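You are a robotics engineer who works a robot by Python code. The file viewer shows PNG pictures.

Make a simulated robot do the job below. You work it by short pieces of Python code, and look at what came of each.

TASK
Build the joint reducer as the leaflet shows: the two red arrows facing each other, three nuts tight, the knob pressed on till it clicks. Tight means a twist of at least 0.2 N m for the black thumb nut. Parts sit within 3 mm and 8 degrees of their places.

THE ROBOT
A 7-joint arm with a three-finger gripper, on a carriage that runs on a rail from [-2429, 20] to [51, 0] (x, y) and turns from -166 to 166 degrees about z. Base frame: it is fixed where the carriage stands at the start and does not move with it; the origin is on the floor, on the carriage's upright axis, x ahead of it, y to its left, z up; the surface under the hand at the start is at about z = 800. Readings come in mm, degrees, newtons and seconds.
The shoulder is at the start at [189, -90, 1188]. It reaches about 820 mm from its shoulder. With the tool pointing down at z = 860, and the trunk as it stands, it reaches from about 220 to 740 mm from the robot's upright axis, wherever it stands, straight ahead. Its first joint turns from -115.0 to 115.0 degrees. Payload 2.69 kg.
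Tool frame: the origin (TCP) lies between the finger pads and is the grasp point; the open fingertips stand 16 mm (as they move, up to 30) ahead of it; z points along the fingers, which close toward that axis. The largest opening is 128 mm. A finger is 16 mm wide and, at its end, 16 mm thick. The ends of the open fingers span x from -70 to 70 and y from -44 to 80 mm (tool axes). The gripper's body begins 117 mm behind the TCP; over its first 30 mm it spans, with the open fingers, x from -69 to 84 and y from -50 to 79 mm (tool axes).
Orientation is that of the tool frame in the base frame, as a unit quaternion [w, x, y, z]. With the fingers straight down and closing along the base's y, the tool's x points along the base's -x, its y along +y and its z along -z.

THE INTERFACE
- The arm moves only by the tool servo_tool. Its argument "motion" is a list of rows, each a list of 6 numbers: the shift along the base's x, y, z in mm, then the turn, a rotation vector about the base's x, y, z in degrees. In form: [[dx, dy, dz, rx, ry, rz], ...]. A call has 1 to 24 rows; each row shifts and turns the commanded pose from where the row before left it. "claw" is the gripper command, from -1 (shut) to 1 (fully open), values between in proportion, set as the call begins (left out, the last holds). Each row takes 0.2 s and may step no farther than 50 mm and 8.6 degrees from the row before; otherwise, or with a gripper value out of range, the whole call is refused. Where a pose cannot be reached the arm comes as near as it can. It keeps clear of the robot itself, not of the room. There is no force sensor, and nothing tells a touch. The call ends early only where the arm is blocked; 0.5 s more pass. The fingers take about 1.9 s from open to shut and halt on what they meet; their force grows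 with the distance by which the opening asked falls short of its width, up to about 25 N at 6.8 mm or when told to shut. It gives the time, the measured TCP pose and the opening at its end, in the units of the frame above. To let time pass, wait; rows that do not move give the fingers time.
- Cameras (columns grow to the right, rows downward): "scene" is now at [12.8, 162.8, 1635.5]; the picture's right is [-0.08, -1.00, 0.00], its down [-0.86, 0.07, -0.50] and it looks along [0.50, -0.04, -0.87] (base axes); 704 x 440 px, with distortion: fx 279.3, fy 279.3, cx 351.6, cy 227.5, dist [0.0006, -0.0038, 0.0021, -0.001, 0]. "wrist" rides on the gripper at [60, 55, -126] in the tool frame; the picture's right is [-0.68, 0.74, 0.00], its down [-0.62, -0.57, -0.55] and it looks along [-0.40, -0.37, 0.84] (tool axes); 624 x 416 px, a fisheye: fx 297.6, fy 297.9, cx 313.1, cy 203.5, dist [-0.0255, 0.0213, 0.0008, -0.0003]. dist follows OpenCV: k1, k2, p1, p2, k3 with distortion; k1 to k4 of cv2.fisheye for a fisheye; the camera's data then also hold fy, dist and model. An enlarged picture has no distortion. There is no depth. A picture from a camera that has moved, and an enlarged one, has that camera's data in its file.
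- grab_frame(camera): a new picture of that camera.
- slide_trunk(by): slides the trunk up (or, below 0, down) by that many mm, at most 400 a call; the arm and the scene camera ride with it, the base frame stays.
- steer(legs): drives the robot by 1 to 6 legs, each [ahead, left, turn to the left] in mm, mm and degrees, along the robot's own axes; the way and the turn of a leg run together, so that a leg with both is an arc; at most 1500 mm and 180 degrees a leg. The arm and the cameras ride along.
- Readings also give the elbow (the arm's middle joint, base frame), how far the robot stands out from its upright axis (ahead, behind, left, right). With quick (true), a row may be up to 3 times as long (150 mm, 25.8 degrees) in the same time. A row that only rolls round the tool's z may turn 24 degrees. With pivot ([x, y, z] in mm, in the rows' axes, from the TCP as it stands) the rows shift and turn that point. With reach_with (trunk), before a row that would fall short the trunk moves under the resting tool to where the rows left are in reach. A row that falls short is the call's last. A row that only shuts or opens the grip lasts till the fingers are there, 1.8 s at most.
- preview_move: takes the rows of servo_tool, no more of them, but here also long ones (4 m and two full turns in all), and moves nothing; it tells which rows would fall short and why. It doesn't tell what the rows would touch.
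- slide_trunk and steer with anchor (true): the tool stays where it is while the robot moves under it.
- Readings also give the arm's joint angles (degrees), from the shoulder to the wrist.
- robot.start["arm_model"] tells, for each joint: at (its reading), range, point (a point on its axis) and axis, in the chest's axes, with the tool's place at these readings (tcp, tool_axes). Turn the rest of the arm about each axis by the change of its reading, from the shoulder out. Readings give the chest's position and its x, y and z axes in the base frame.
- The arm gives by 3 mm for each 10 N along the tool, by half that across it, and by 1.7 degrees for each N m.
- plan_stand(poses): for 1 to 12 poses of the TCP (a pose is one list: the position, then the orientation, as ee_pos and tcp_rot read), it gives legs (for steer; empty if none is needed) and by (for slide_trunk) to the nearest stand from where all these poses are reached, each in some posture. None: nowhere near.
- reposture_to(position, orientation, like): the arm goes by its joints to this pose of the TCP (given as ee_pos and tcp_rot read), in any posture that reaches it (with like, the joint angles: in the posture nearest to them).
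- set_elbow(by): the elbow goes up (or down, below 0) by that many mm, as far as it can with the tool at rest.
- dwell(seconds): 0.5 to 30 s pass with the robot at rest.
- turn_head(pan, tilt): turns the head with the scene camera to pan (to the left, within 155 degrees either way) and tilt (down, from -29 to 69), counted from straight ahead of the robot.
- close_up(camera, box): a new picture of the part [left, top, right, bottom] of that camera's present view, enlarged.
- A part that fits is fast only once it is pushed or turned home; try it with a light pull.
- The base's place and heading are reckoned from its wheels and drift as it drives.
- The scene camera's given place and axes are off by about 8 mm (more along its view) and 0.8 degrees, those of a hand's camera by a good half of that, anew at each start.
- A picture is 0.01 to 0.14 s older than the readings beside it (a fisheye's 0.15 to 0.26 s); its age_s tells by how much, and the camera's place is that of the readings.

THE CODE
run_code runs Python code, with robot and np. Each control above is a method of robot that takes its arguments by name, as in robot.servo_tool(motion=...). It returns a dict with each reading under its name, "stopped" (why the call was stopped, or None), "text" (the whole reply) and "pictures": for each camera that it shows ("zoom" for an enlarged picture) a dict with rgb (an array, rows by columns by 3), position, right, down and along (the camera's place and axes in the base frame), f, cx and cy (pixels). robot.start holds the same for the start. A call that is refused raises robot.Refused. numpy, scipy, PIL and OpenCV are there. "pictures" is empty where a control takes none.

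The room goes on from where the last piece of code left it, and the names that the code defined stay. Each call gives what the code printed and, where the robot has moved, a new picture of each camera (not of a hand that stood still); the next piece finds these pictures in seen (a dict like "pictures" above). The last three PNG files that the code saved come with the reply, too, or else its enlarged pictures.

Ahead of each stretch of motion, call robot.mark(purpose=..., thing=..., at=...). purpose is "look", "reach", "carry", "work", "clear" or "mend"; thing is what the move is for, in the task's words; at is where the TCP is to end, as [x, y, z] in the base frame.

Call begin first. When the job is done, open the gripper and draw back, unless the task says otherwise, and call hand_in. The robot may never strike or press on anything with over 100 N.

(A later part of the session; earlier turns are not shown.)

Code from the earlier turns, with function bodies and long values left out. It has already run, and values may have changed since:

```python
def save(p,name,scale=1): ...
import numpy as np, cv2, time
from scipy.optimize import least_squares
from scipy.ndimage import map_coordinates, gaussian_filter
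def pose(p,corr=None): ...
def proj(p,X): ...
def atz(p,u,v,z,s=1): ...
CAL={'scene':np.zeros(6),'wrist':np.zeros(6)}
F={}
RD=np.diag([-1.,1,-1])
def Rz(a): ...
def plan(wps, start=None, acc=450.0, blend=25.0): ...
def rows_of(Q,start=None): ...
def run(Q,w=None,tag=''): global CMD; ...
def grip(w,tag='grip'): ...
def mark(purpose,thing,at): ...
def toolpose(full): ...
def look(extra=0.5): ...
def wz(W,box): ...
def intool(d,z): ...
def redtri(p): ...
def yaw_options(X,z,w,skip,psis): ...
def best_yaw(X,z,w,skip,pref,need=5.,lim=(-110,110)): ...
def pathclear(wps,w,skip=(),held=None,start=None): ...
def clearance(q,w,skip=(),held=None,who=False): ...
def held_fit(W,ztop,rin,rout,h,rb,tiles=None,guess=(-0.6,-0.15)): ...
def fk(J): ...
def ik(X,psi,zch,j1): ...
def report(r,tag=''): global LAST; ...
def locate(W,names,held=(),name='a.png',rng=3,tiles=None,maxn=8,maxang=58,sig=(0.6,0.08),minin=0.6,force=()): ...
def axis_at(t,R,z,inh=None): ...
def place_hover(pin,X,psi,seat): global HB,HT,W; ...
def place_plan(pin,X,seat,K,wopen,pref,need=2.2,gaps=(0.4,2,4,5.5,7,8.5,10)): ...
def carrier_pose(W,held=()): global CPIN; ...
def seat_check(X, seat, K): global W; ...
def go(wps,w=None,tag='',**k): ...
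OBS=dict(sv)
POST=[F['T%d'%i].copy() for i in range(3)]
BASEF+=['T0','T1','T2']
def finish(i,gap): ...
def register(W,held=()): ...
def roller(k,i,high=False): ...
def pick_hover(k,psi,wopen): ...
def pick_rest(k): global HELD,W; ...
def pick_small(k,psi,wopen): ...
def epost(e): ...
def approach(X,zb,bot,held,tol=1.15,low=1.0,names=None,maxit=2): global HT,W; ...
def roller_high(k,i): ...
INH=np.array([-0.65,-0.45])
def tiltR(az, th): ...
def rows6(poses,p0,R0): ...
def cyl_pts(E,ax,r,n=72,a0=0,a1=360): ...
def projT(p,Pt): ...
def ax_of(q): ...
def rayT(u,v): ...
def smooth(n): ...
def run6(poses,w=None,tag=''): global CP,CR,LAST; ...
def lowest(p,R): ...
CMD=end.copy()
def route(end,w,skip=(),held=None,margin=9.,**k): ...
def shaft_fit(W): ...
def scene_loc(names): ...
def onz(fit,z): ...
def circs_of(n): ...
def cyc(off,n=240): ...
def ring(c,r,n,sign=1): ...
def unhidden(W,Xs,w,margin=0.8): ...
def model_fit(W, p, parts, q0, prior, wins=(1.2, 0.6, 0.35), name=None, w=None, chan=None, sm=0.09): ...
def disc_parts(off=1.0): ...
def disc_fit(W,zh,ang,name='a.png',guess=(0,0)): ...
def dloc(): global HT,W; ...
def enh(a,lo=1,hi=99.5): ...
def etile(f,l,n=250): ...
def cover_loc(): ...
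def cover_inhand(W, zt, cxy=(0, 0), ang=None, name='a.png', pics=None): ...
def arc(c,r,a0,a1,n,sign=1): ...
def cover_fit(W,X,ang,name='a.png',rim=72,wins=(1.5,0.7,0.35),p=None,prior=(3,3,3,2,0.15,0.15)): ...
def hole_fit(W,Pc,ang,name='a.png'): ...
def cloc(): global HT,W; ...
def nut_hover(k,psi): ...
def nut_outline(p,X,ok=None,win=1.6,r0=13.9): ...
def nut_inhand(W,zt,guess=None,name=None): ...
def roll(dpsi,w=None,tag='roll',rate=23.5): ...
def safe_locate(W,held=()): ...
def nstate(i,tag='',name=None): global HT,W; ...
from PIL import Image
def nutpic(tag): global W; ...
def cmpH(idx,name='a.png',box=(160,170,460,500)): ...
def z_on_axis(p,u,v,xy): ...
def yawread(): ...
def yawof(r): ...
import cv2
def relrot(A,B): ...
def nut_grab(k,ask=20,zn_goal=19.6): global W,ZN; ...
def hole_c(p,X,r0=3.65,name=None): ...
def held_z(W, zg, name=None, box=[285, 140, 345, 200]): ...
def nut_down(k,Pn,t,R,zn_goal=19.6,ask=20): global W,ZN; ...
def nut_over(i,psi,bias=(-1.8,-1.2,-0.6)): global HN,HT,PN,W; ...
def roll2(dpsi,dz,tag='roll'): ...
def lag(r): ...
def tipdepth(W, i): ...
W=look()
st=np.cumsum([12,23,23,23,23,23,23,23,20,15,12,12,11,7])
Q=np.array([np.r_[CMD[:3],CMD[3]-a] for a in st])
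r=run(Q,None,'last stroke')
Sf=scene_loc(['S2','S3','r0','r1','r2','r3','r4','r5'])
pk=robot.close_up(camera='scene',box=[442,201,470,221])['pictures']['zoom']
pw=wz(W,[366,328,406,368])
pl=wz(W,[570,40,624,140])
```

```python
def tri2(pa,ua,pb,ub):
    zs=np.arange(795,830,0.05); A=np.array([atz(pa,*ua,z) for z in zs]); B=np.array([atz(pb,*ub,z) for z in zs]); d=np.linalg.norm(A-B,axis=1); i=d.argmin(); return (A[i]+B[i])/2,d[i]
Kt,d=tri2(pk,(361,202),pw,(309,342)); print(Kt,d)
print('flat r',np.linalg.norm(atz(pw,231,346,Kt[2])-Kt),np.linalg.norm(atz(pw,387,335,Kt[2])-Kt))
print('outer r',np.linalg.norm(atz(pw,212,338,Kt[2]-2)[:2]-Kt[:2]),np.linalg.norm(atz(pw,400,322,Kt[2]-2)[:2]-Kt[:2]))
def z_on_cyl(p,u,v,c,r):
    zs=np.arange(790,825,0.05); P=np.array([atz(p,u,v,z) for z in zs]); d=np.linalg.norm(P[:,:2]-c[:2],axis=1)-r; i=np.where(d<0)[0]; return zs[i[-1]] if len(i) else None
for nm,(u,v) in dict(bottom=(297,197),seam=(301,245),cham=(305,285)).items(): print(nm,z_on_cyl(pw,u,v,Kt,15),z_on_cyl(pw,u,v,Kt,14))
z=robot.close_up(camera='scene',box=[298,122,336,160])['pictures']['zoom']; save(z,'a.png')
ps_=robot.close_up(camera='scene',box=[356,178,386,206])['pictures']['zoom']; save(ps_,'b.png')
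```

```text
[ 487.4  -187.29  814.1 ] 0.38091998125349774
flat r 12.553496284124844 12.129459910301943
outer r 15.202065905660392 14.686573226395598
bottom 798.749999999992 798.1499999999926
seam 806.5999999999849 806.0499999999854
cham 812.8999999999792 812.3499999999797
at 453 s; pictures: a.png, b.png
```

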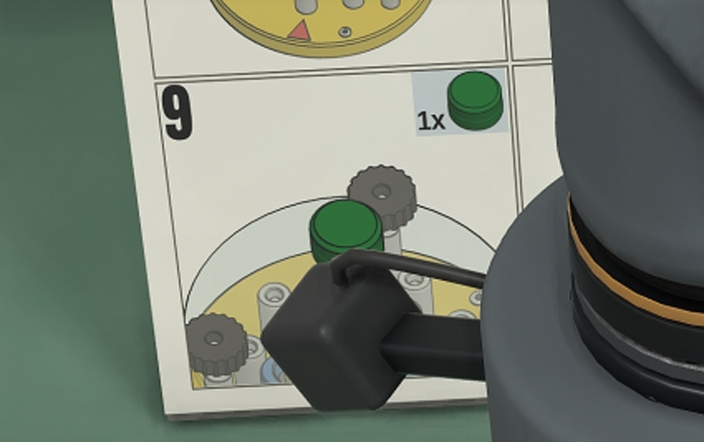

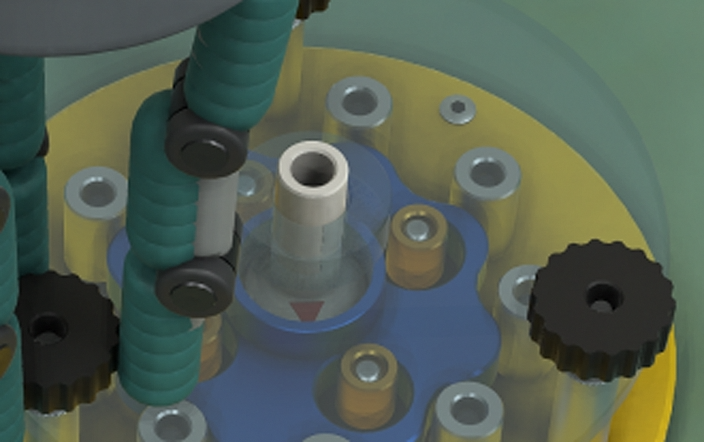

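```python
KTOP=814.15; KH=16.0; F['K']=np.array([487.4,-187.3,KTOP])
def disc_c(p,X,r0,W=None,name=None,span=3.0,win=0.7):
    g=p['rgb'].astype(float)[:,:,1]; X=np.array(X,float); th=np.radians(np.arange(0,360,4))
    def sm(P):
        uv=np.array(proj(p,P)); uv=uv if uv.shape[1]==2 else uv.T; return map_coordinates(g,[uv[:,1],uv[:,0]],order=1)
    if W is not None:
        ok=unhidden(W,X+np.c_[r0*np.cos(th),r0*np.sin(th),0*th],W['w']+1,0.8); th=th[ok]
    best=None
    for dx in np.arange(-span,span+.1,0.3):
        for dy in np.arange(-span,span+.1,0.3):
            f=lambda r: sm(X+np.c_[dx+r*np.cos(th),dy+r*np.sin(th),0*th])
            s=np.mean(np.clip(f(r0-0.35)-f(r0+0.35),-10,12))
            if best is None or s>best[0]: best=(s,dx,dy)
    c=X+np.r_[best[1],best[2],0]
    for it in range(2):
        rs=np.arange(r0-win,r0+win,0.03); pts=[]
        for a in th:
            P=c+np.c_[rs*np.cos(a),rs*np.sin(a),0*rs]; v=gaussian_filter(sm(P),2); pts.append(P[np.abs(np.gradient(v)).argmax()])
        pts=np.array(pts); s=least_squares(lambda x:np.hypot(pts[:,0]-x[0],pts[:,1]-x[1])-x[2],np.r_[c[:2],r0],loss='cauchy',f_scale=0.1); c[:2]=s.x[:2]
    if name:
        from PIL import ImageDraw
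        I=Image.fromarray(p['rgb'].astype(np.uint8)); d=ImageDraw.Draw(I); uv=np.array(proj(p,pts)); uv=uv if uv.shape[1]==2 else uv.T
        for u,v in uv: d.ellipse((u-1,v-1,u+1,v+1),fill=(255,255,0))
        I.save(name)
    return c,s.x[2],np.mean(np.abs(s.fun)<0.2)
print(disc_c(pk,F['K'],12.3,name='c.png'))
X=F['K']; psi=-15; off=(Rz(psi)@RD@np.r_[INH,0])[:2]; end=np.r_[X[:2]-off,KTOP+30.6+6,psi]; end[:3]-=np.array([-3,-1.8,-0.5])
wps=route(end,42,vend=70); print(np.round(np.array([w[:5] for w in wps]),1)); Q=plan(wps); print(len(Q)); print(robot.preview_move(motion=rows_of(Q))['text'])
mark('clear','black thumb nut',[POST[2][0],POST[2][1],905]); grip(42)
mark('reach','green knob',[X[0],X[1],KTOP+18]); go(wps,tag='over knob')
W=look(); W['pose']=pose(W,CAL['wrist']); t,R=toolpose(W)
p=wz(W,[280,125,350,195]); c,rr,inl=disc_c(p,X,12.3,name='a.png',span=4); print(t,c,rr,inl,(c-t)@R,W['J'])
```

```text
(array([ 487.6 , -187.34,  814.15]), np.float64(12.597590577821624), np.float64(0.7555555555555555))
[[ 518.6  132.4  912.7  -72.   130. ]
 [ 489.9 -184.9  891.2  -15.   220. ]
 [ 489.9 -184.9  851.2  -15.    70. ]]
14
every row is in reach
grip t 453.7 cmd [518.6 132.4 880.7 -72. ] d [-4.  -3.3 -1.3] w 42.4 J [ 48 -87  34  97 -15  57  96] 
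over knob t 457.0 cmd [ 489.9 -184.9  851.2  -15. ] d [-4.4 -0.7 -1. ] w 42.4 J [ 75 -70  30 113 -11  42  -2] 
[ 486.11 -187.51  850.66] [ 485.97 -188.77  814.15] 12.422986297805673 0.7666666666666667 [-0.22 -1.39 36.5 ] [75.4, -69.5, 30.3, 113.3, -10.7, 42.4, -2.0]
at 457 s; pictures: scene, wrist, c.png, a.png
```

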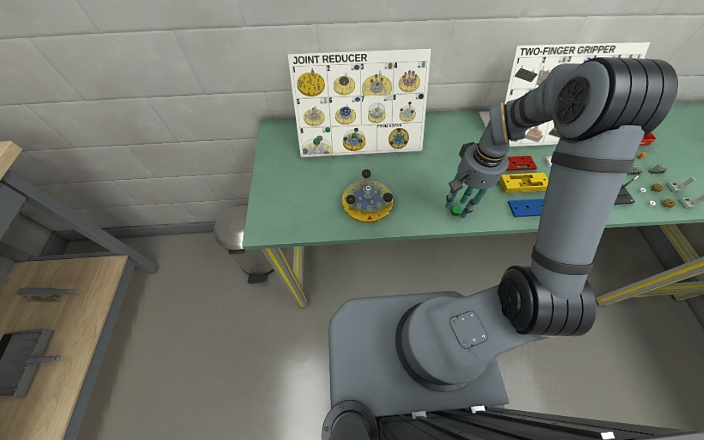

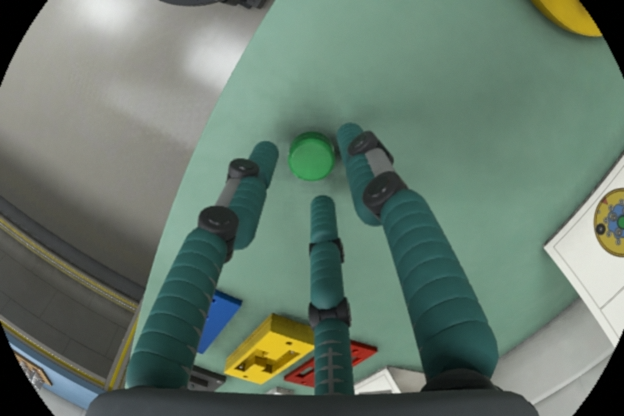

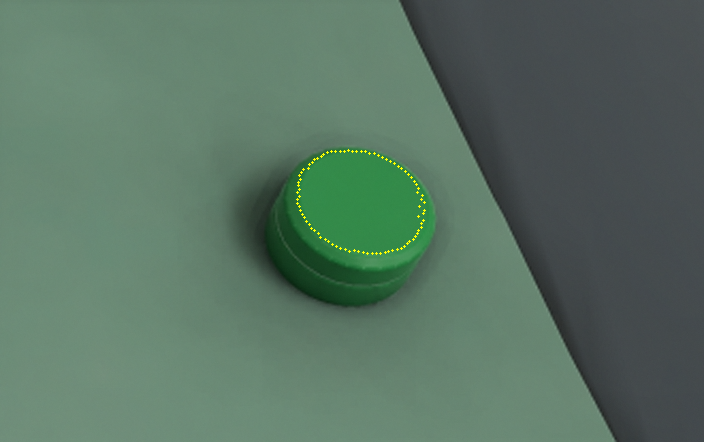

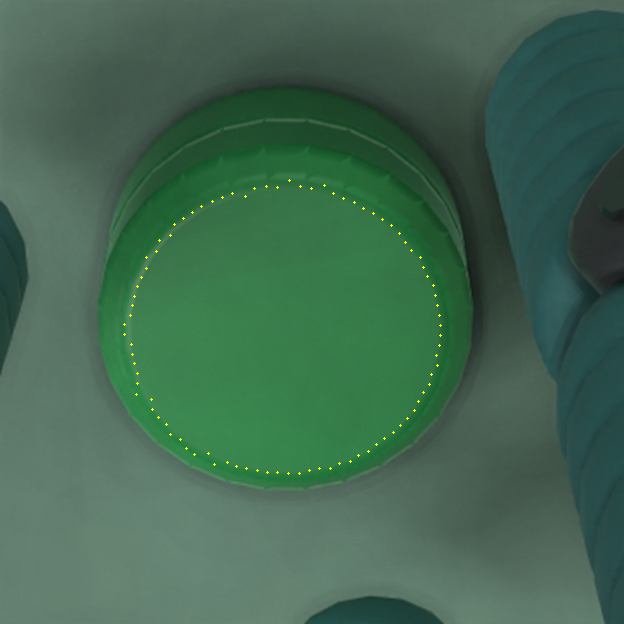

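```python
Sf=scene_loc(['S1','S2','r0','r8','r7','r1','r2','r3'])
pa_=robot.close_up(camera='scene',box=[344,172,394,226])['pictures']['zoom']; pa_['cam']='scene'; pa_['pose']=Sf['pose']; save(pa_,'b.png'); PRE=pa_
Pn=(c-t)@R
e=-(R@np.r_[Pn[:2]-INH,0])[:2]; e0=t[:2]-CMD[:2]; x,y=CMD[:2]-e+0.5*(e0-epost(e0)); print('shift',x-CMD[0],y-CMD[1])
go([(x,y,CMD[2]-3.5,CMD[3],18,1.5),(x,y,CMD[2]-(Pn[2]-18.3)+0.3,CMD[3],35)],tag='down')
grip(20); OBS.pop('K'); W=look(); W['pose']=pose(W,CAL['wrist']); t,R=toolpose(W)
def held_k(W,zg,name=None,span=2.4):
    t,R=toolpose(W); p=wz(W,[282,138,348,204]); c,rr,inl=disc_c(p,t+R@np.r_[INH,zg],12.42,W=W,name=name,span=span); P=(c-t)@R
    cam=np.array([60,55,-126.]); d=P-cam; u=d[:2]/np.linalg.norm(d[:2]); s=((np.array(INH)-cam[:2])@u)/(d[:2]@u)
    return cam+s*d,rr*s,inl,P
print(held_k(W,t[2]-KTOP,name='a.png'),t[2]-KTOP,W['ee'])
```

```text
scene [ 0.    0.   -0.13 -0.    0.   -0.01] 6 0.21
shift -1.2337573512955942 -1.0933306573069785
down t 458.7 cmd [ 488.7 -186.   833.3  -15. ] d [-3.6 -2.2  0.1] w 42.4 J [ 79 -74  34 111 -10  40  -1] 
grip t 459.4 cmd [ 488.7 -186.   833.3  -15. ] d [-3.8 -2.3  0.2] w 29.4 J [ 79 -74  34 111 -10  40  -1] 
(array([ 0.33, -1.48, 17.38]), np.float64(12.43200948990793), np.float64(0.44285714285714284), array([-0.4 , -2.17, 19.12])) 19.125610006052966 [ 485.  -188.3  833.5]
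at 460 s; pictures: scene, wrist, b.png, a.png
```

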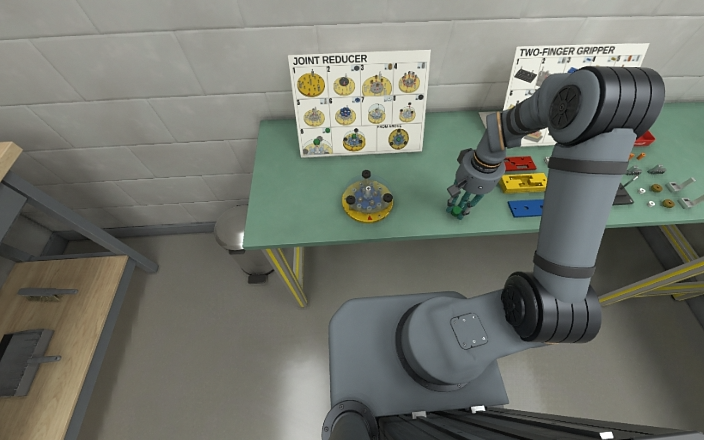

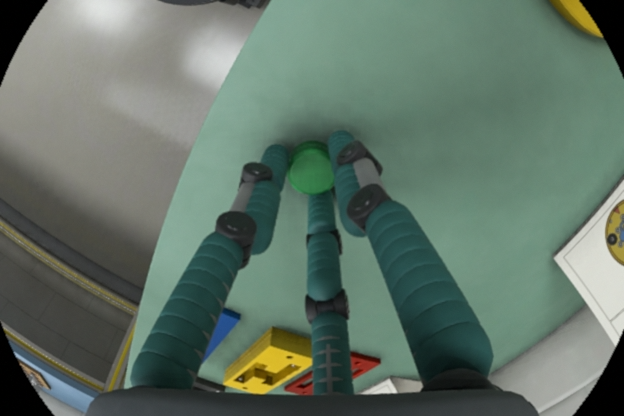

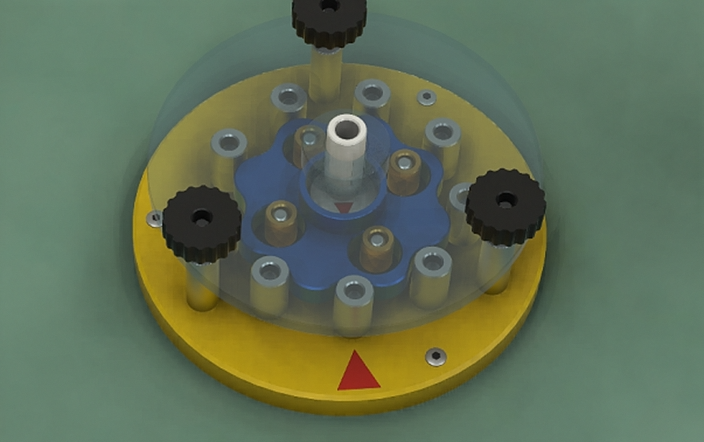

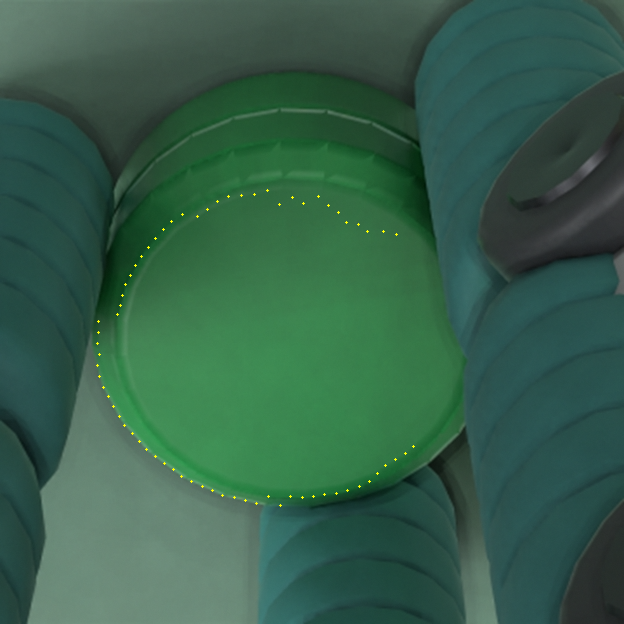

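```python
def kfit(W,x0,name=None,box=[282,138,348,204],freez=True):
    t,R=toolpose(W); p=wz(W,box); rgb=p['rgb'].astype(float); g=rgb.mean(2); gr=rgb[:,:,1]-0.5*(rgb[:,:,0]+rgb[:,:,2])
    a0=np.arctan2(55,60)
    def uvs(x,r,dz,th):
        P=np.c_[x[0]+r*np.cos(a0+th),x[1]+r*np.sin(a0+th),np.full(len(th),x[2]+dz)]; X=t+P@R.T; uv=np.array(proj(p,X)); return (uv if uv.shape[1]==2 else uv.T),X
    x=np.array(x0,float); obs=[]
    for it,win in enumerate((1.3,0.7,0.5)):
        obs=[]
        for kind,r,dz,th in (('seam',14.95,8.0,np.radians(np.arange(-60,61,4.))),('sil',14.95,2.0,np.radians(np.arange(100,261,4.)))):
            uv,X=uvs(x,r,dz,th); ok=unhidden(W,X,W['w']+1,1.2)
            for a in th[ok]:
                rs=np.arange(-win,win,0.03); U=np.array([uvs(x,r+d,dz,np.array([a]))[0][0] for d in rs[[0,-1]]]); U=U[0]+np.linspace(0,1,len(rs))[:,None]*(U[1]-U[0])
                if kind=='seam': v=gaussian_filter(map_coordinates(g,[U[:,1],U[:,0]],order=1),2); v=v-gaussian_filter(v,10); j=v.argmax()
                else: v=gaussian_filter(map_coordinates(gr,[U[:,1],U[:,0]],order=1),2); j=(-np.gradient(v)).argmax()
                obs.append((U[j],r,dz))
        def res(y):
            yy=np.r_[y[:2],y[2] if freez else x0[2]]; out=[]
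            for U,r,dz in obs:
                X0=atz(p,U[0],U[1],800.); X1=atz(p,U[0],U[1],900.); A=(X0-t)@R; B=(X1-t)@R; s=(yy[2]+dz-A[2])/(B[2]-A[2]); Pq=A+s*(B-A); out.append(np.hypot(*(Pq[:2]-yy[:2]))-r)
            return np.r_[out,0.02*(y[2]-x0[2])]
        s=least_squares(res,x,loss='cauchy',f_scale=0.1); x=s.x
    if name:
        from PIL import ImageDraw
        I=Image.fromarray(p['rgb'].astype(np.uint8)); d=ImageDraw.Draw(I)
        for U,_,_ in obs: d.ellipse((U[0]-1.5,U[1]-1.5,U[0]+1.5,U[1]+1.5),fill=(255,255,0))
        for r,dz in ((12.42,0),(14.95,2),(14.95,8),(14.95,15.6)):
            for u,v in uvs(x,r,dz,np.radians(np.arange(0,360,3.)))[0]: d.point((u,v),fill=(255,0,0))
        I.save(name)
    return x,np.mean(np.abs(s.fun)<0.15)
print(kfit(W,np.r_[INH,19.1],freez=False,name='a.png'),kfit(W,np.r_[INH,19.1]))
```

```text
(array([-0.65, -0.61, 19.1 ]), np.float64(0.9361702127659575)) (array([-0.57, -0.52, 18.88]), np.float64(0.9361702127659575))
at 460 s; pictures: a.png
```

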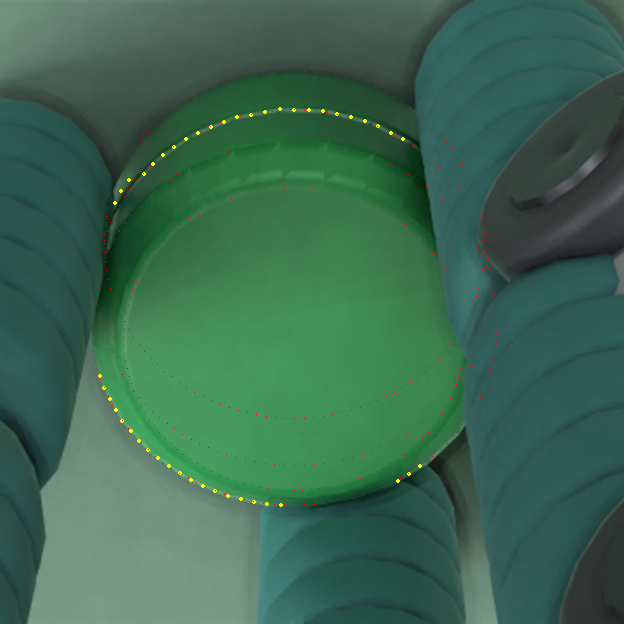

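```python
print('shaft top',z_on_axis(PRE,346.3,128.5,np.array([546.8,76.0])), atz(PRE,346.3,128.5,867.2))
ZK=19.0; KIN=np.array([-0.6,-0.53]); SHT=np.array([546.8,76.0,867.2]); psi=40; zb=ZK+KH
off=(Rz(psi)@RD@np.r_[KIN,0])[:2]; end=np.r_[SHT[:2]-off,SHT[2]+4.5+zb,psi]; end[:3]-=np.array([-2.1,-1.2,-0.3])
wps=route(end,30,held=(15.5,zb),vend=60); print(np.round(np.array([w[:5] for w in wps]),1))
mark('carry','green knob',[SHT[0],SHT[1],SHT[2]+zb-2]); go(wps,tag='over shaft')
W=look(); HK=[(15,ZK,zb)]; HT=locate(W,BASEF,held=HK,maxn=8,name='c.png'); t,ps,R=HT
x,inl=kfit(W,np.r_[KIN,ZK],name='a.png'); print(x,inl,'bottom - shaft',t+R@np.r_[KIN,zb]-SHT)
pp=wz(W,[270,90,360,180]); save(pp,'b.png')
```

```text
shaft top (np.float64(866.6), np.float64(0.04)) [546.32  76.12 867.2 ]
[[ 488.7 -186.   883.3  -15.   130. ]
 [ 548.1   77.2  917.    40.   220. ]
 [ 548.1   77.2  907.    40.    60. ]]
over shaft t 462.8 cmd [548.1  77.2 907.   40. ] d [-2.  -2.7 -0.1] w 29.4 J [ 46 -76  30  97 -17  62 -27] 
   seen: tool-cmd [-2.1  -1.65 -0.33] dpsi -0.04 tilt [ 0.16 -0.12] n 7 emax 0.20
[-0.74 -0.61 19.24] 0.8936170212765957 bottom - shaft [ 0.08 -0.35  4.47]
at 463 s; pictures: scene, wrist, c.png, a.png, b.png
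```

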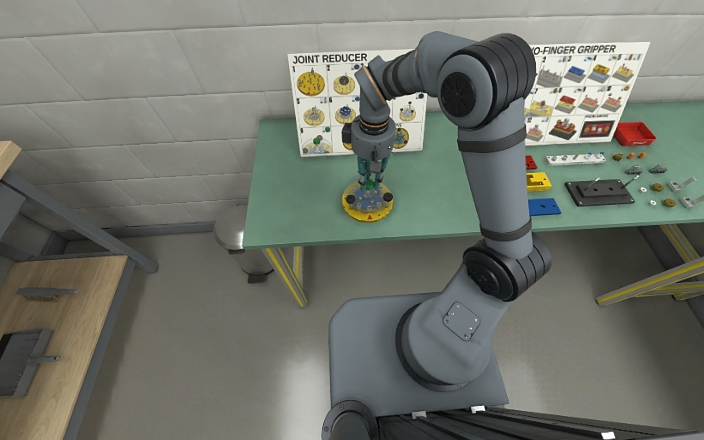

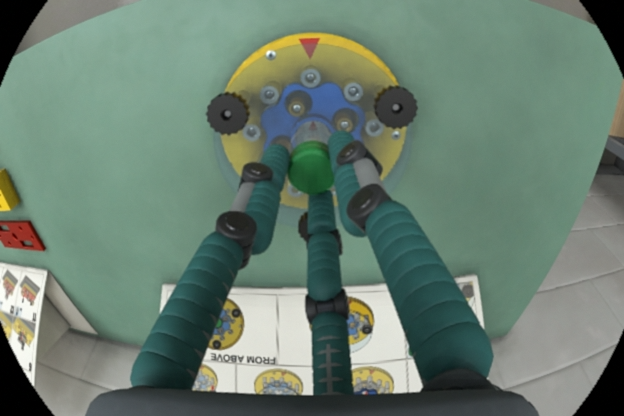

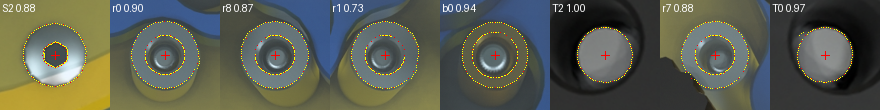

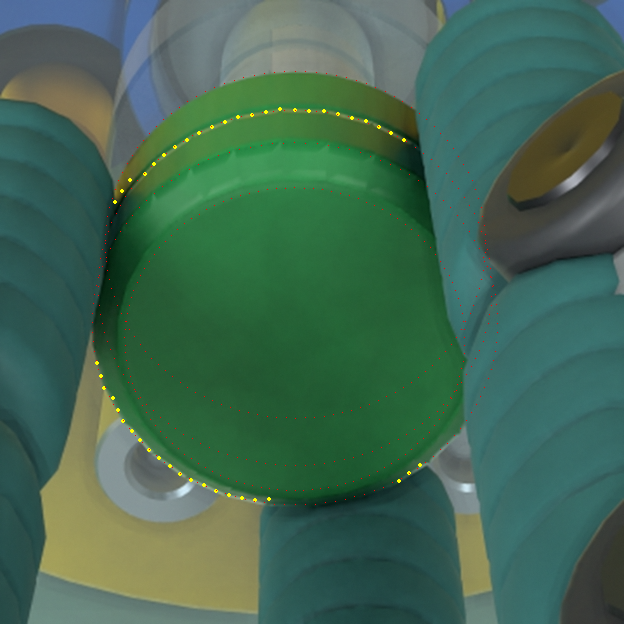

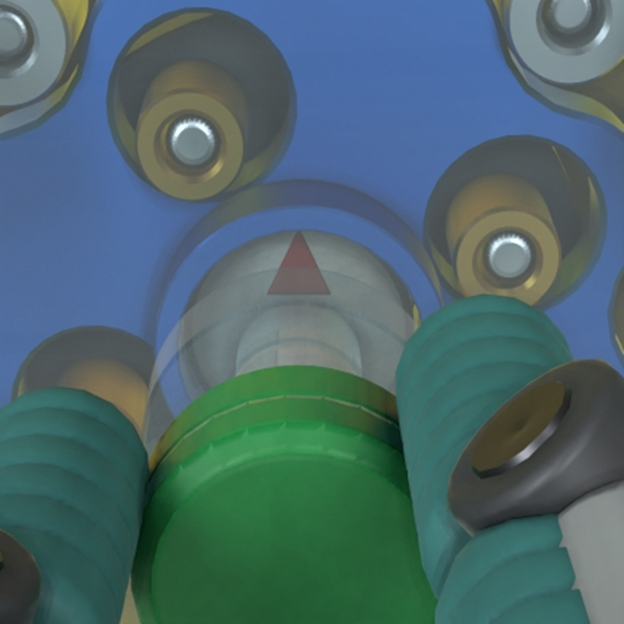

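```python
KH_=[]
def kstate(tag,name='a.png',zg=None):
    global W,HT,ZK
    W=look(); HT=locate(W,BASEF,held=[(15,ZK,ZK+KH)],maxn=8,name=None); t,ps,R=HT
    best=None
    for z0 in ([ZK,ZK-2,ZK-4] if zg is None else [zg]):
        x,inl=kfit(W,np.r_[KIN,z0],name=None)
        if best is None or inl>best[1]+0.1: best=(x,inl)
    x,inl=kfit(W,best[0],name=name)
    cam=np.array([60,55,-126.]); d=x-cam; u=d[:2]/np.linalg.norm(d[:2]); s=((KIN-cam[:2])@u)/(d[:2]@u); x2=cam+s*d
    X=t+R@x2; print('  ',tag,'in hand',x2,'%.2f'%inl,'knob top',X,'ee',W['ee'],'cmd z %.1f'%CMD[2],'w',W['w']); ZK=x2[2]
    pp=wz(W,[270,90,360,180]); KH_.append((tag,pp)); save(pp,'b.png'); return X
mark('work','green knob',[SHT[0],SHT[1],894.2])
go([(CMD[0]+0.1,CMD[1]+0.3,CMD[2]-4,CMD[3],16,1.0),(CMD[0]+0.1,CMD[1]+0.3,894.0,CMD[3],16)],tag='on shaft')
X=kstate('on shaft')
```

```text
on shaft t 464.5 cmd [548.2  77.5 894.   40. ] d [-1.4 -2.1  0.7] w 29.4 J [ 47 -77  31  98 -16  59 -26] 
   seen: tool-cmd [-2.37 -2.43 -0.36] dpsi 0.01 tilt [ 0.19 -0.28] n 8 emax 0.28
   on shaft in hand [-0.61 -0.52 18.98] 0.90 knob top [546.72  75.16 874.67] ee [546.5  75.3 894.8] cmd z 894.0 w 29.4
at 465 s; pictures: scene, wrist, a.png, b.png
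```

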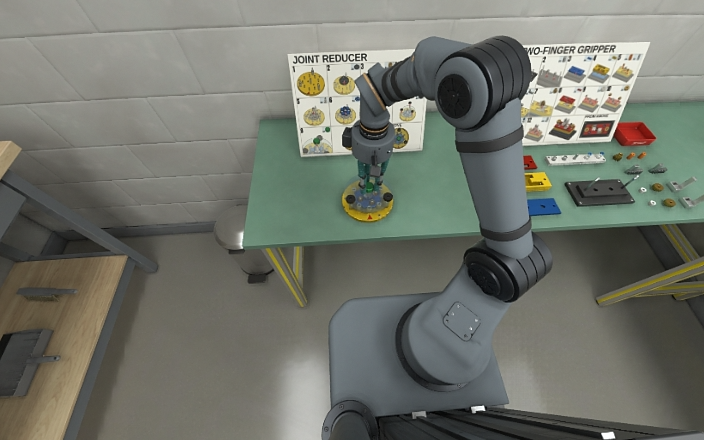

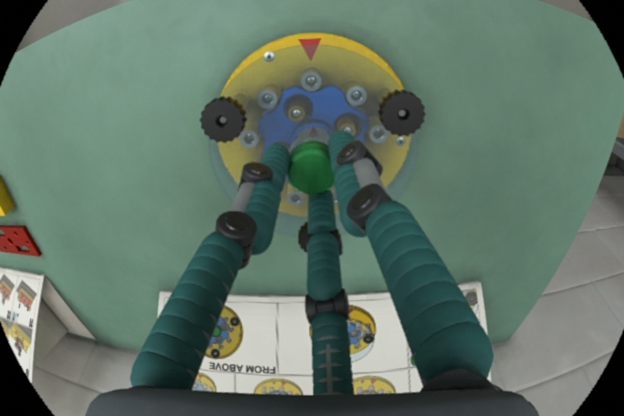

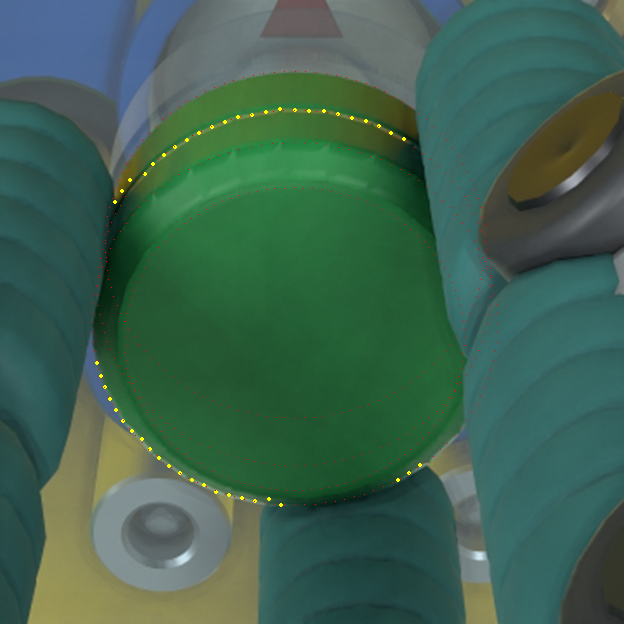

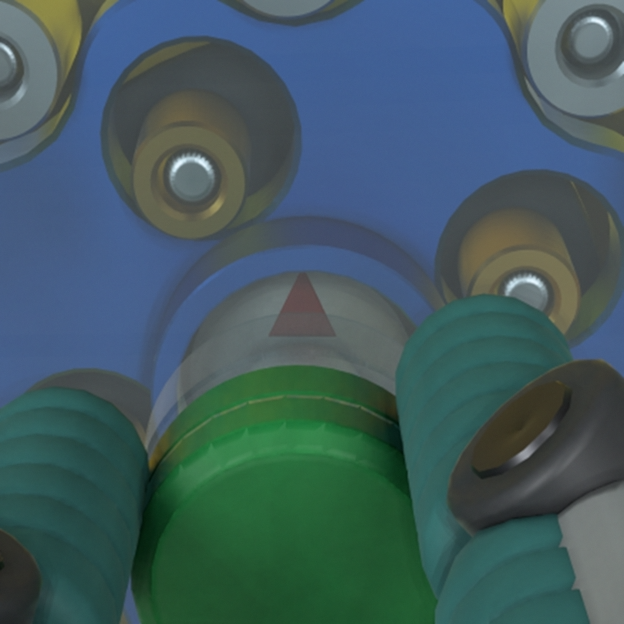

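```python
go([(CMD[0],CMD[1]+0.5,886.5,CMD[3],12)],tag='press')
X=kstate('press 1')
```

```text
press t 466.1 cmd [548.2  78.  886.5  40. ] d [-2.4 -3.2  6.5] w 29.4 J [ 47 -77  31  98 -16  58 -26] 
   seen: tool-cmd [-2.55 -2.39  5.82] dpsi -0.05 tilt [ 0.12 -0.75] n 7 emax 0.27
   press 1 in hand [-0.64 -0.48 18.76] 0.89 knob top [546.7   75.71 873.58] ee [545.8  74.9 892.9] cmd z 886.5 w 29.4
at 467 s; pictures: scene, wrist, a.png, b.png
```

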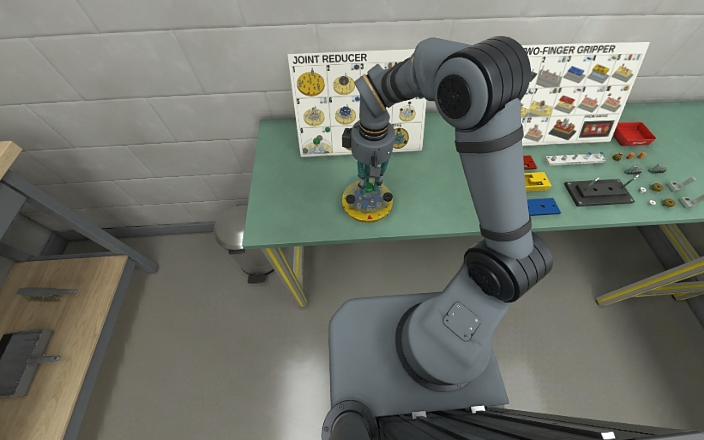

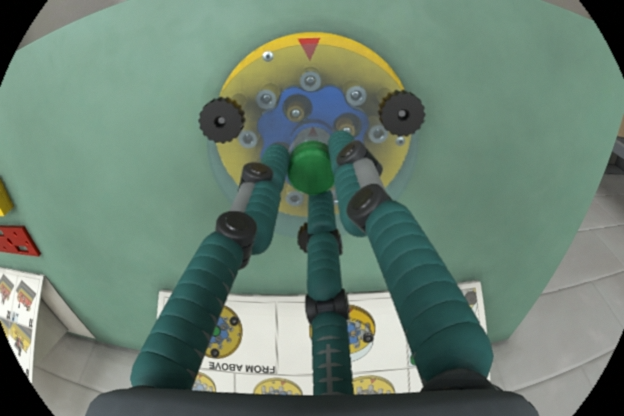

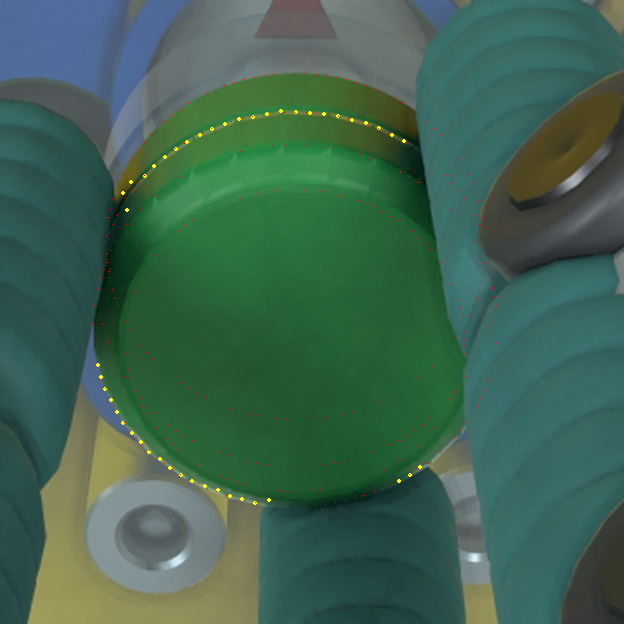

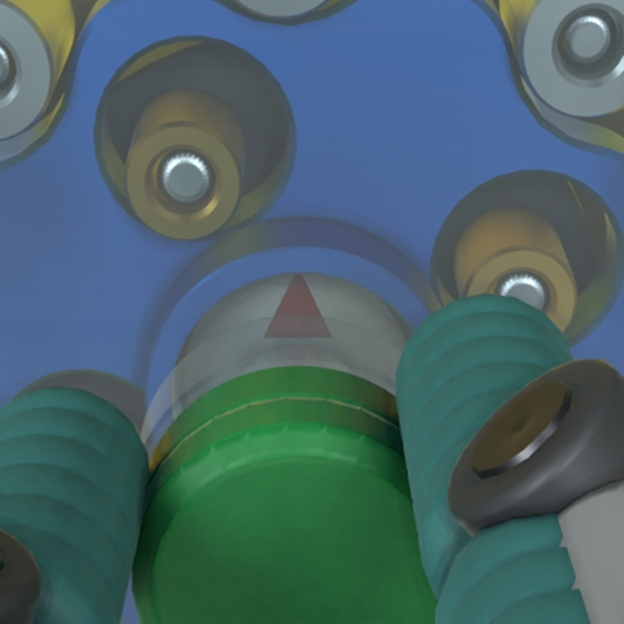

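```python
go([(CMD[0],CMD[1],882.3,CMD[3],10)],tag='press')
X=kstate('press 2')
```

```text
press t 467.5 cmd [548.2  78.  882.3  40. ] d [-1.6 -1.8 10. ] w 29.4 J [ 48 -77  31  98 -15  58 -26] 
   seen: tool-cmd [-2.33 -2.62  8.71] dpsi 0.05 tilt [ 0.46 -0.84] n 7 emax 0.16
   press 2 in hand [-0.63 -0.5  17.42] 0.94 knob top [546.93  75.57 873.6 ] ee [546.1  75.7 891.2] cmd z 882.3 w 29.4
at 468 s; pictures: scene, wrist, a.png, b.png
```

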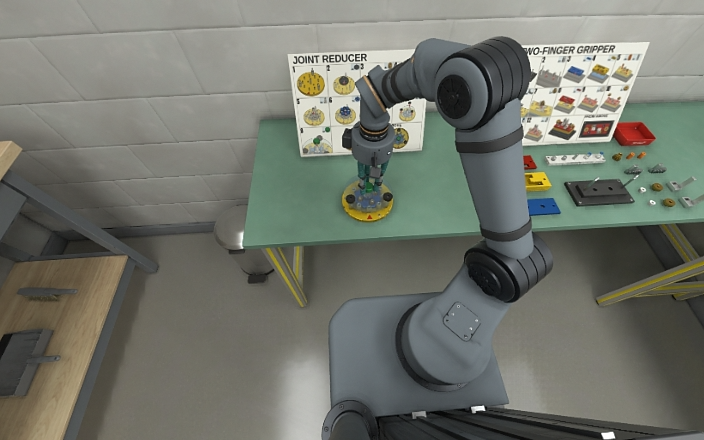

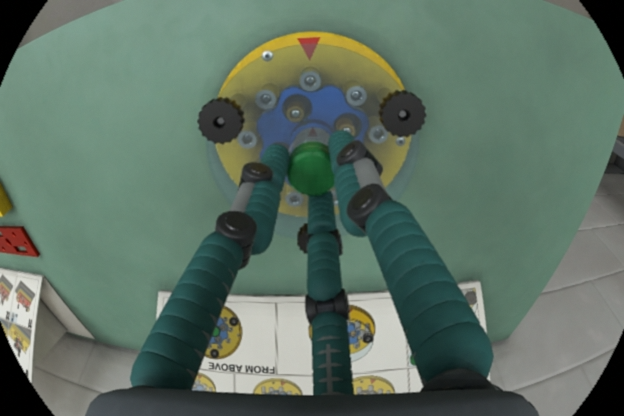

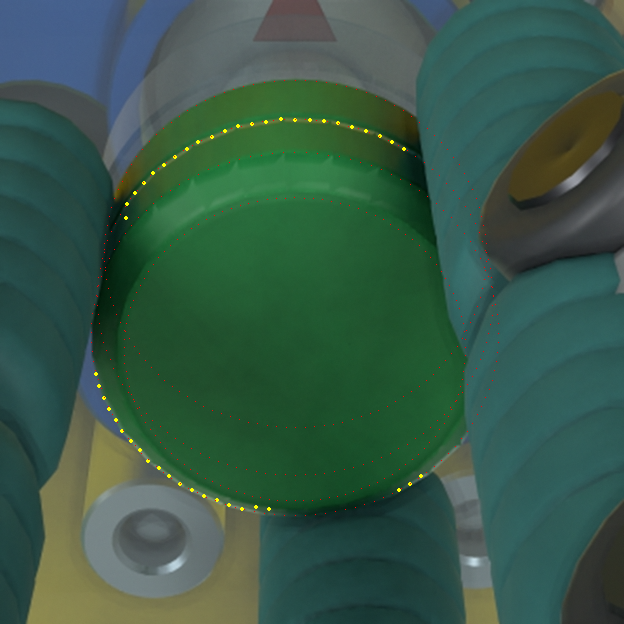

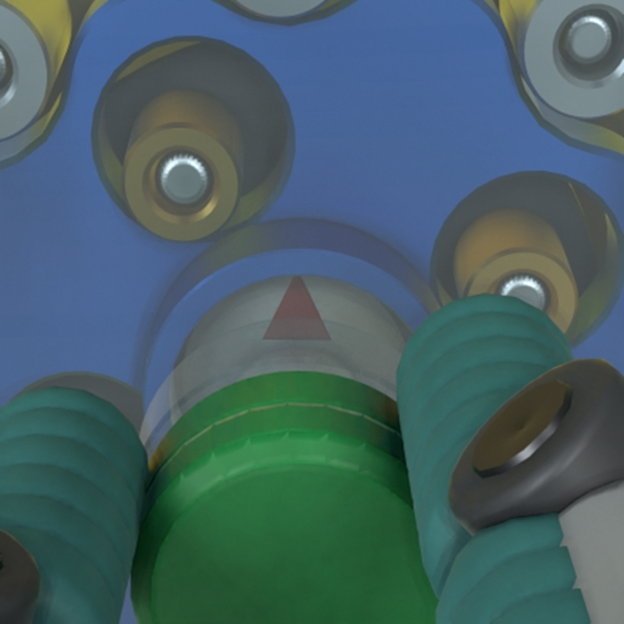

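```python
def arrow_meas(pp,name=None):
    rgb=pp['rgb'].astype(float); s=rgb[:,:,0]-rgb[:,:,1]; s=gaussian_filter(s,1.0); m=np.zeros_like(s,bool); m[200:375,240:360]=True
    thr=0.5*(np.percentile(s[m],97)+np.median(s[m])); from scipy import ndimage as ni
    lab,n=ni.label((s>thr)&m); k=np.argmax(ni.sum(np.ones_like(s),lab,range(1,n+1)))+1; vv,uu=np.where(lab==k)
    _,T=cv2.minEnclosingTriangle(np.c_[uu,vv].astype(np.float32).reshape(-1,1,2)); T=T[:,0]; T=T[np.argsort(T[:,1])]
    c=np.array([uu.mean(),vv.mean()]); X=atz(pp,c[0],c[1],832.6); A=atz(pp,*T[0],832.6); B=atz(pp,*T[1:].mean(0),832.6)
    return X,np.degrees(np.arctan2(*(A-B)[[1,0]]))%360,len(uu)
for tag,pp in KH_: print(tag,arrow_meas(pp))
go([(CMD[0],CMD[1],894.8,CMD[3],14)],tag='light pull')
X=kstate('pull'); print(arrow_meas(KH_[-1][1]))
z=robot.close_up(camera='scene',box=[352,168,390,208])['pictures']['zoom']; save(z,'c.png')
```

```text
on shaft (array([536.51,  76.14, 832.6 ]), np.float64(178.47215159755774), 2180)
press 1 (array([536.41,  76.15, 832.6 ]), np.float64(176.27985099777194), 2173)
press 2 (array([536.43,  76.2 , 832.6 ]), np.float64(176.5733968082029), 2162)
light pull t 469.4 cmd [548.2  78.  894.8  40. ] d [-2.1 -3.3 -0.6] w 29.4 J [ 47 -77  31  98 -16  59 -26] 
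   seen: tool-cmd [-1.83 -2.26 -1.13] dpsi -0.03 tilt [ 0.25 -0.1 ] n 7 emax 0.16
   pull in hand [-0.64 -0.49 17.19] 0.98 knob top [547.21  75.88 876.48] ee [546.1  74.7 894.5] cmd z 894.8 w 29.4
(array([537.22,  76.37, 832.6 ]), np.float64(175.6454921096089), 2300)
at 470 s; pictures: scene, wrist, a.png, b.png, c.png
```

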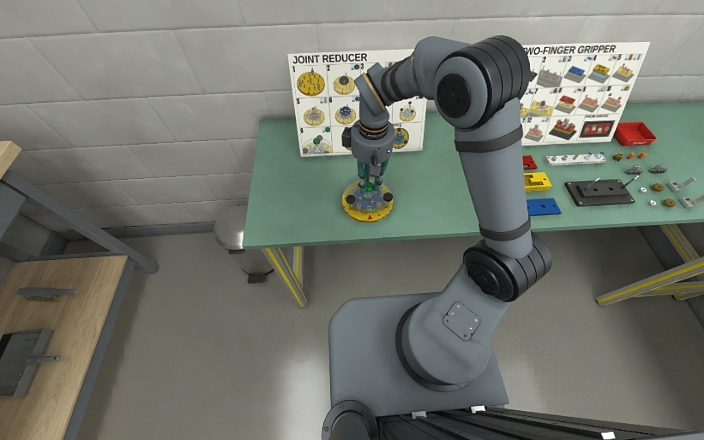

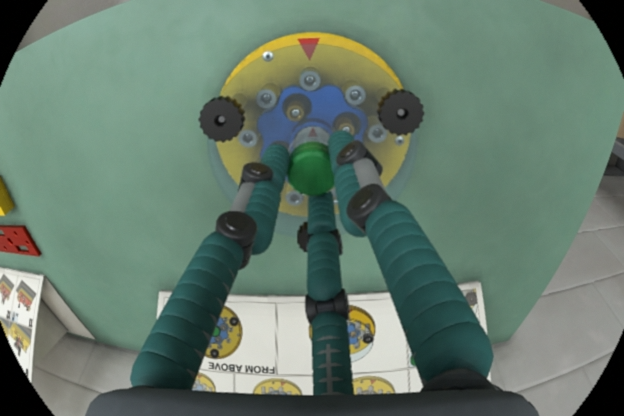

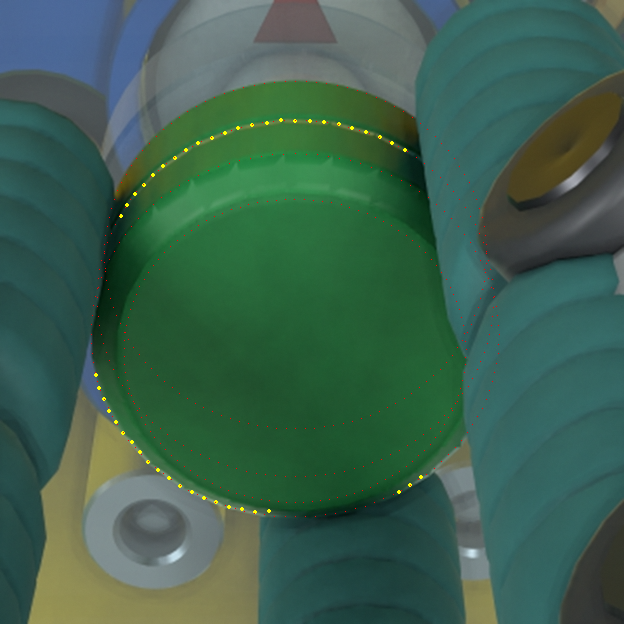

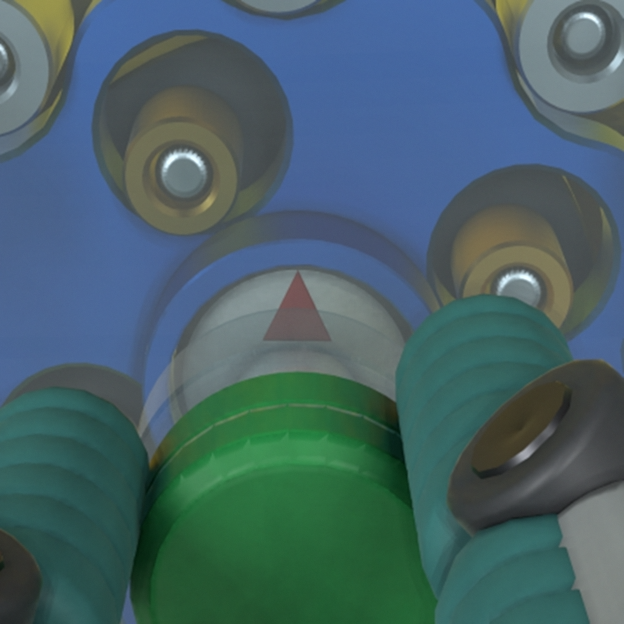

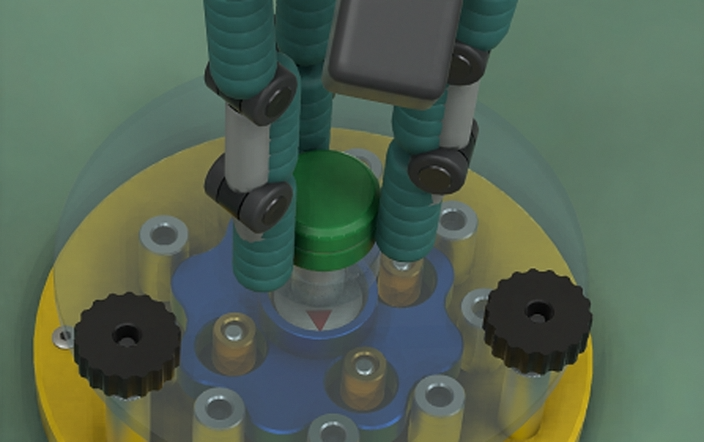

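```python
def scene_arrow(pz):
    X0=np.array([536.4,76.2,833.5]); uv=np.array(proj(pz,X0[None]))
    uv=uv.reshape(-1)[:2]; rgb=pz['rgb'].astype(float); s=gaussian_filter(rgb[:,:,0]-rgb[:,:,1],0.8); yy,xx=np.mgrid[:s.shape[0],:s.shape[1]]
    sc=np.linalg.norm(np.array(proj(pz,(X0+[0,1,0])[None])).reshape(-1)[:2]-uv); m=np.hypot(xx-uv[0],yy-uv[1])<5.5*sc
    thr=0.5*(np.percentile(s[m],96)+np.median(s[m])); k=(s>thr)&m; c=np.array([xx[k].mean(),yy[k].mean()])
    return z_on_axis2(pz,*c,np.array([536.4,76.2])),k.sum()/sc**2
def z_on_axis2(p,u,v,xy):
    zs=np.arange(825,885,0.05); P=np.array([atz(p,u,v,z) for z in zs]); d=np.linalg.norm(P[:,:2]-xy,axis=1); i=d.argmin(); return round(zs[i],2),round(d[i],2)
Sf=scene_loc(['S1','S2','r0','r8','r7','r1','r2','r3'])
NOW=robot.close_up(camera='scene',box=[344,172,394,226])['pictures']['zoom']; NOW['cam']='scene'; NOW['pose']=Sf['pose']
print('before',scene_arrow(PRE),'pulled',scene_arrow(NOW))
a=np.concatenate([PRE['rgb'][90:320,250:440],NOW['rgb'][90:320,250:440]],1); Image.fromarray(a).resize((a.shape[1]*3,a.shape[0]*3),Image.LANCZOS).save('a.png')
```

```text
scene [ 0.05  0.01  0.03 -0.   -0.   -0.01] 5 0.34
before ((np.float64(833.9), np.float64(0.29)), np.float64(16.82815409537792)) pulled ((np.float64(835.7), np.float64(0.21)), np.float64(19.6118153964786))
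at 470 s; pictures: a.png
```

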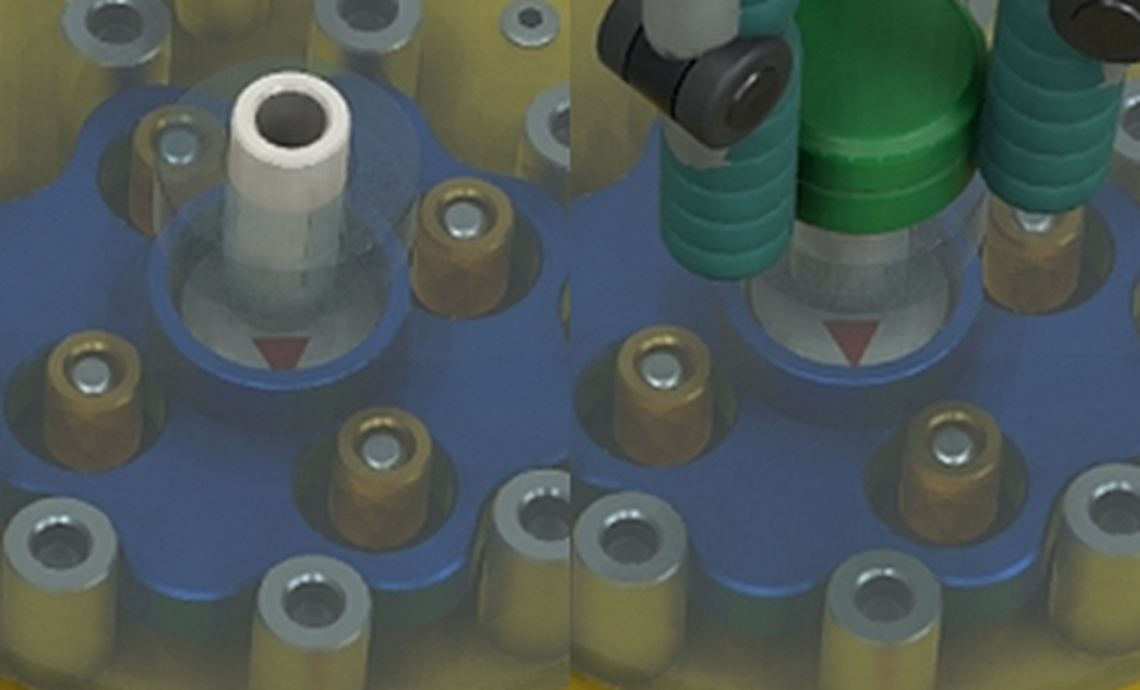

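```python
go([(CMD[0],CMD[1],887.3,CMD[3],12)],tag='reseat')
X=kstate('reseated'); print(arrow_meas(KH_[-1][1]))
```

```text
reseat t 470.8 cmd [548.2  78.  887.3  40. ] d [-2.1 -3.2  4.2] w 29.4 J [ 47 -77  31  99 -16  58 -26] 
   seen: tool-cmd [-2.26 -2.38  3.7 ] dpsi -0.09 tilt [ 0.34 -0.42] n 7 emax 0.16
   reseated in hand [-0.63 -0.5  17.21] 0.96 knob top [546.87  75.76 873.8 ] ee [546.1  74.7 891.5] cmd z 887.3 w 29.4
(array([536.21,  76.35, 832.6 ]), np.float64(176.42743580109652), 2139)
at 471 s; pictures: scene, wrist, a.png, b.png
```

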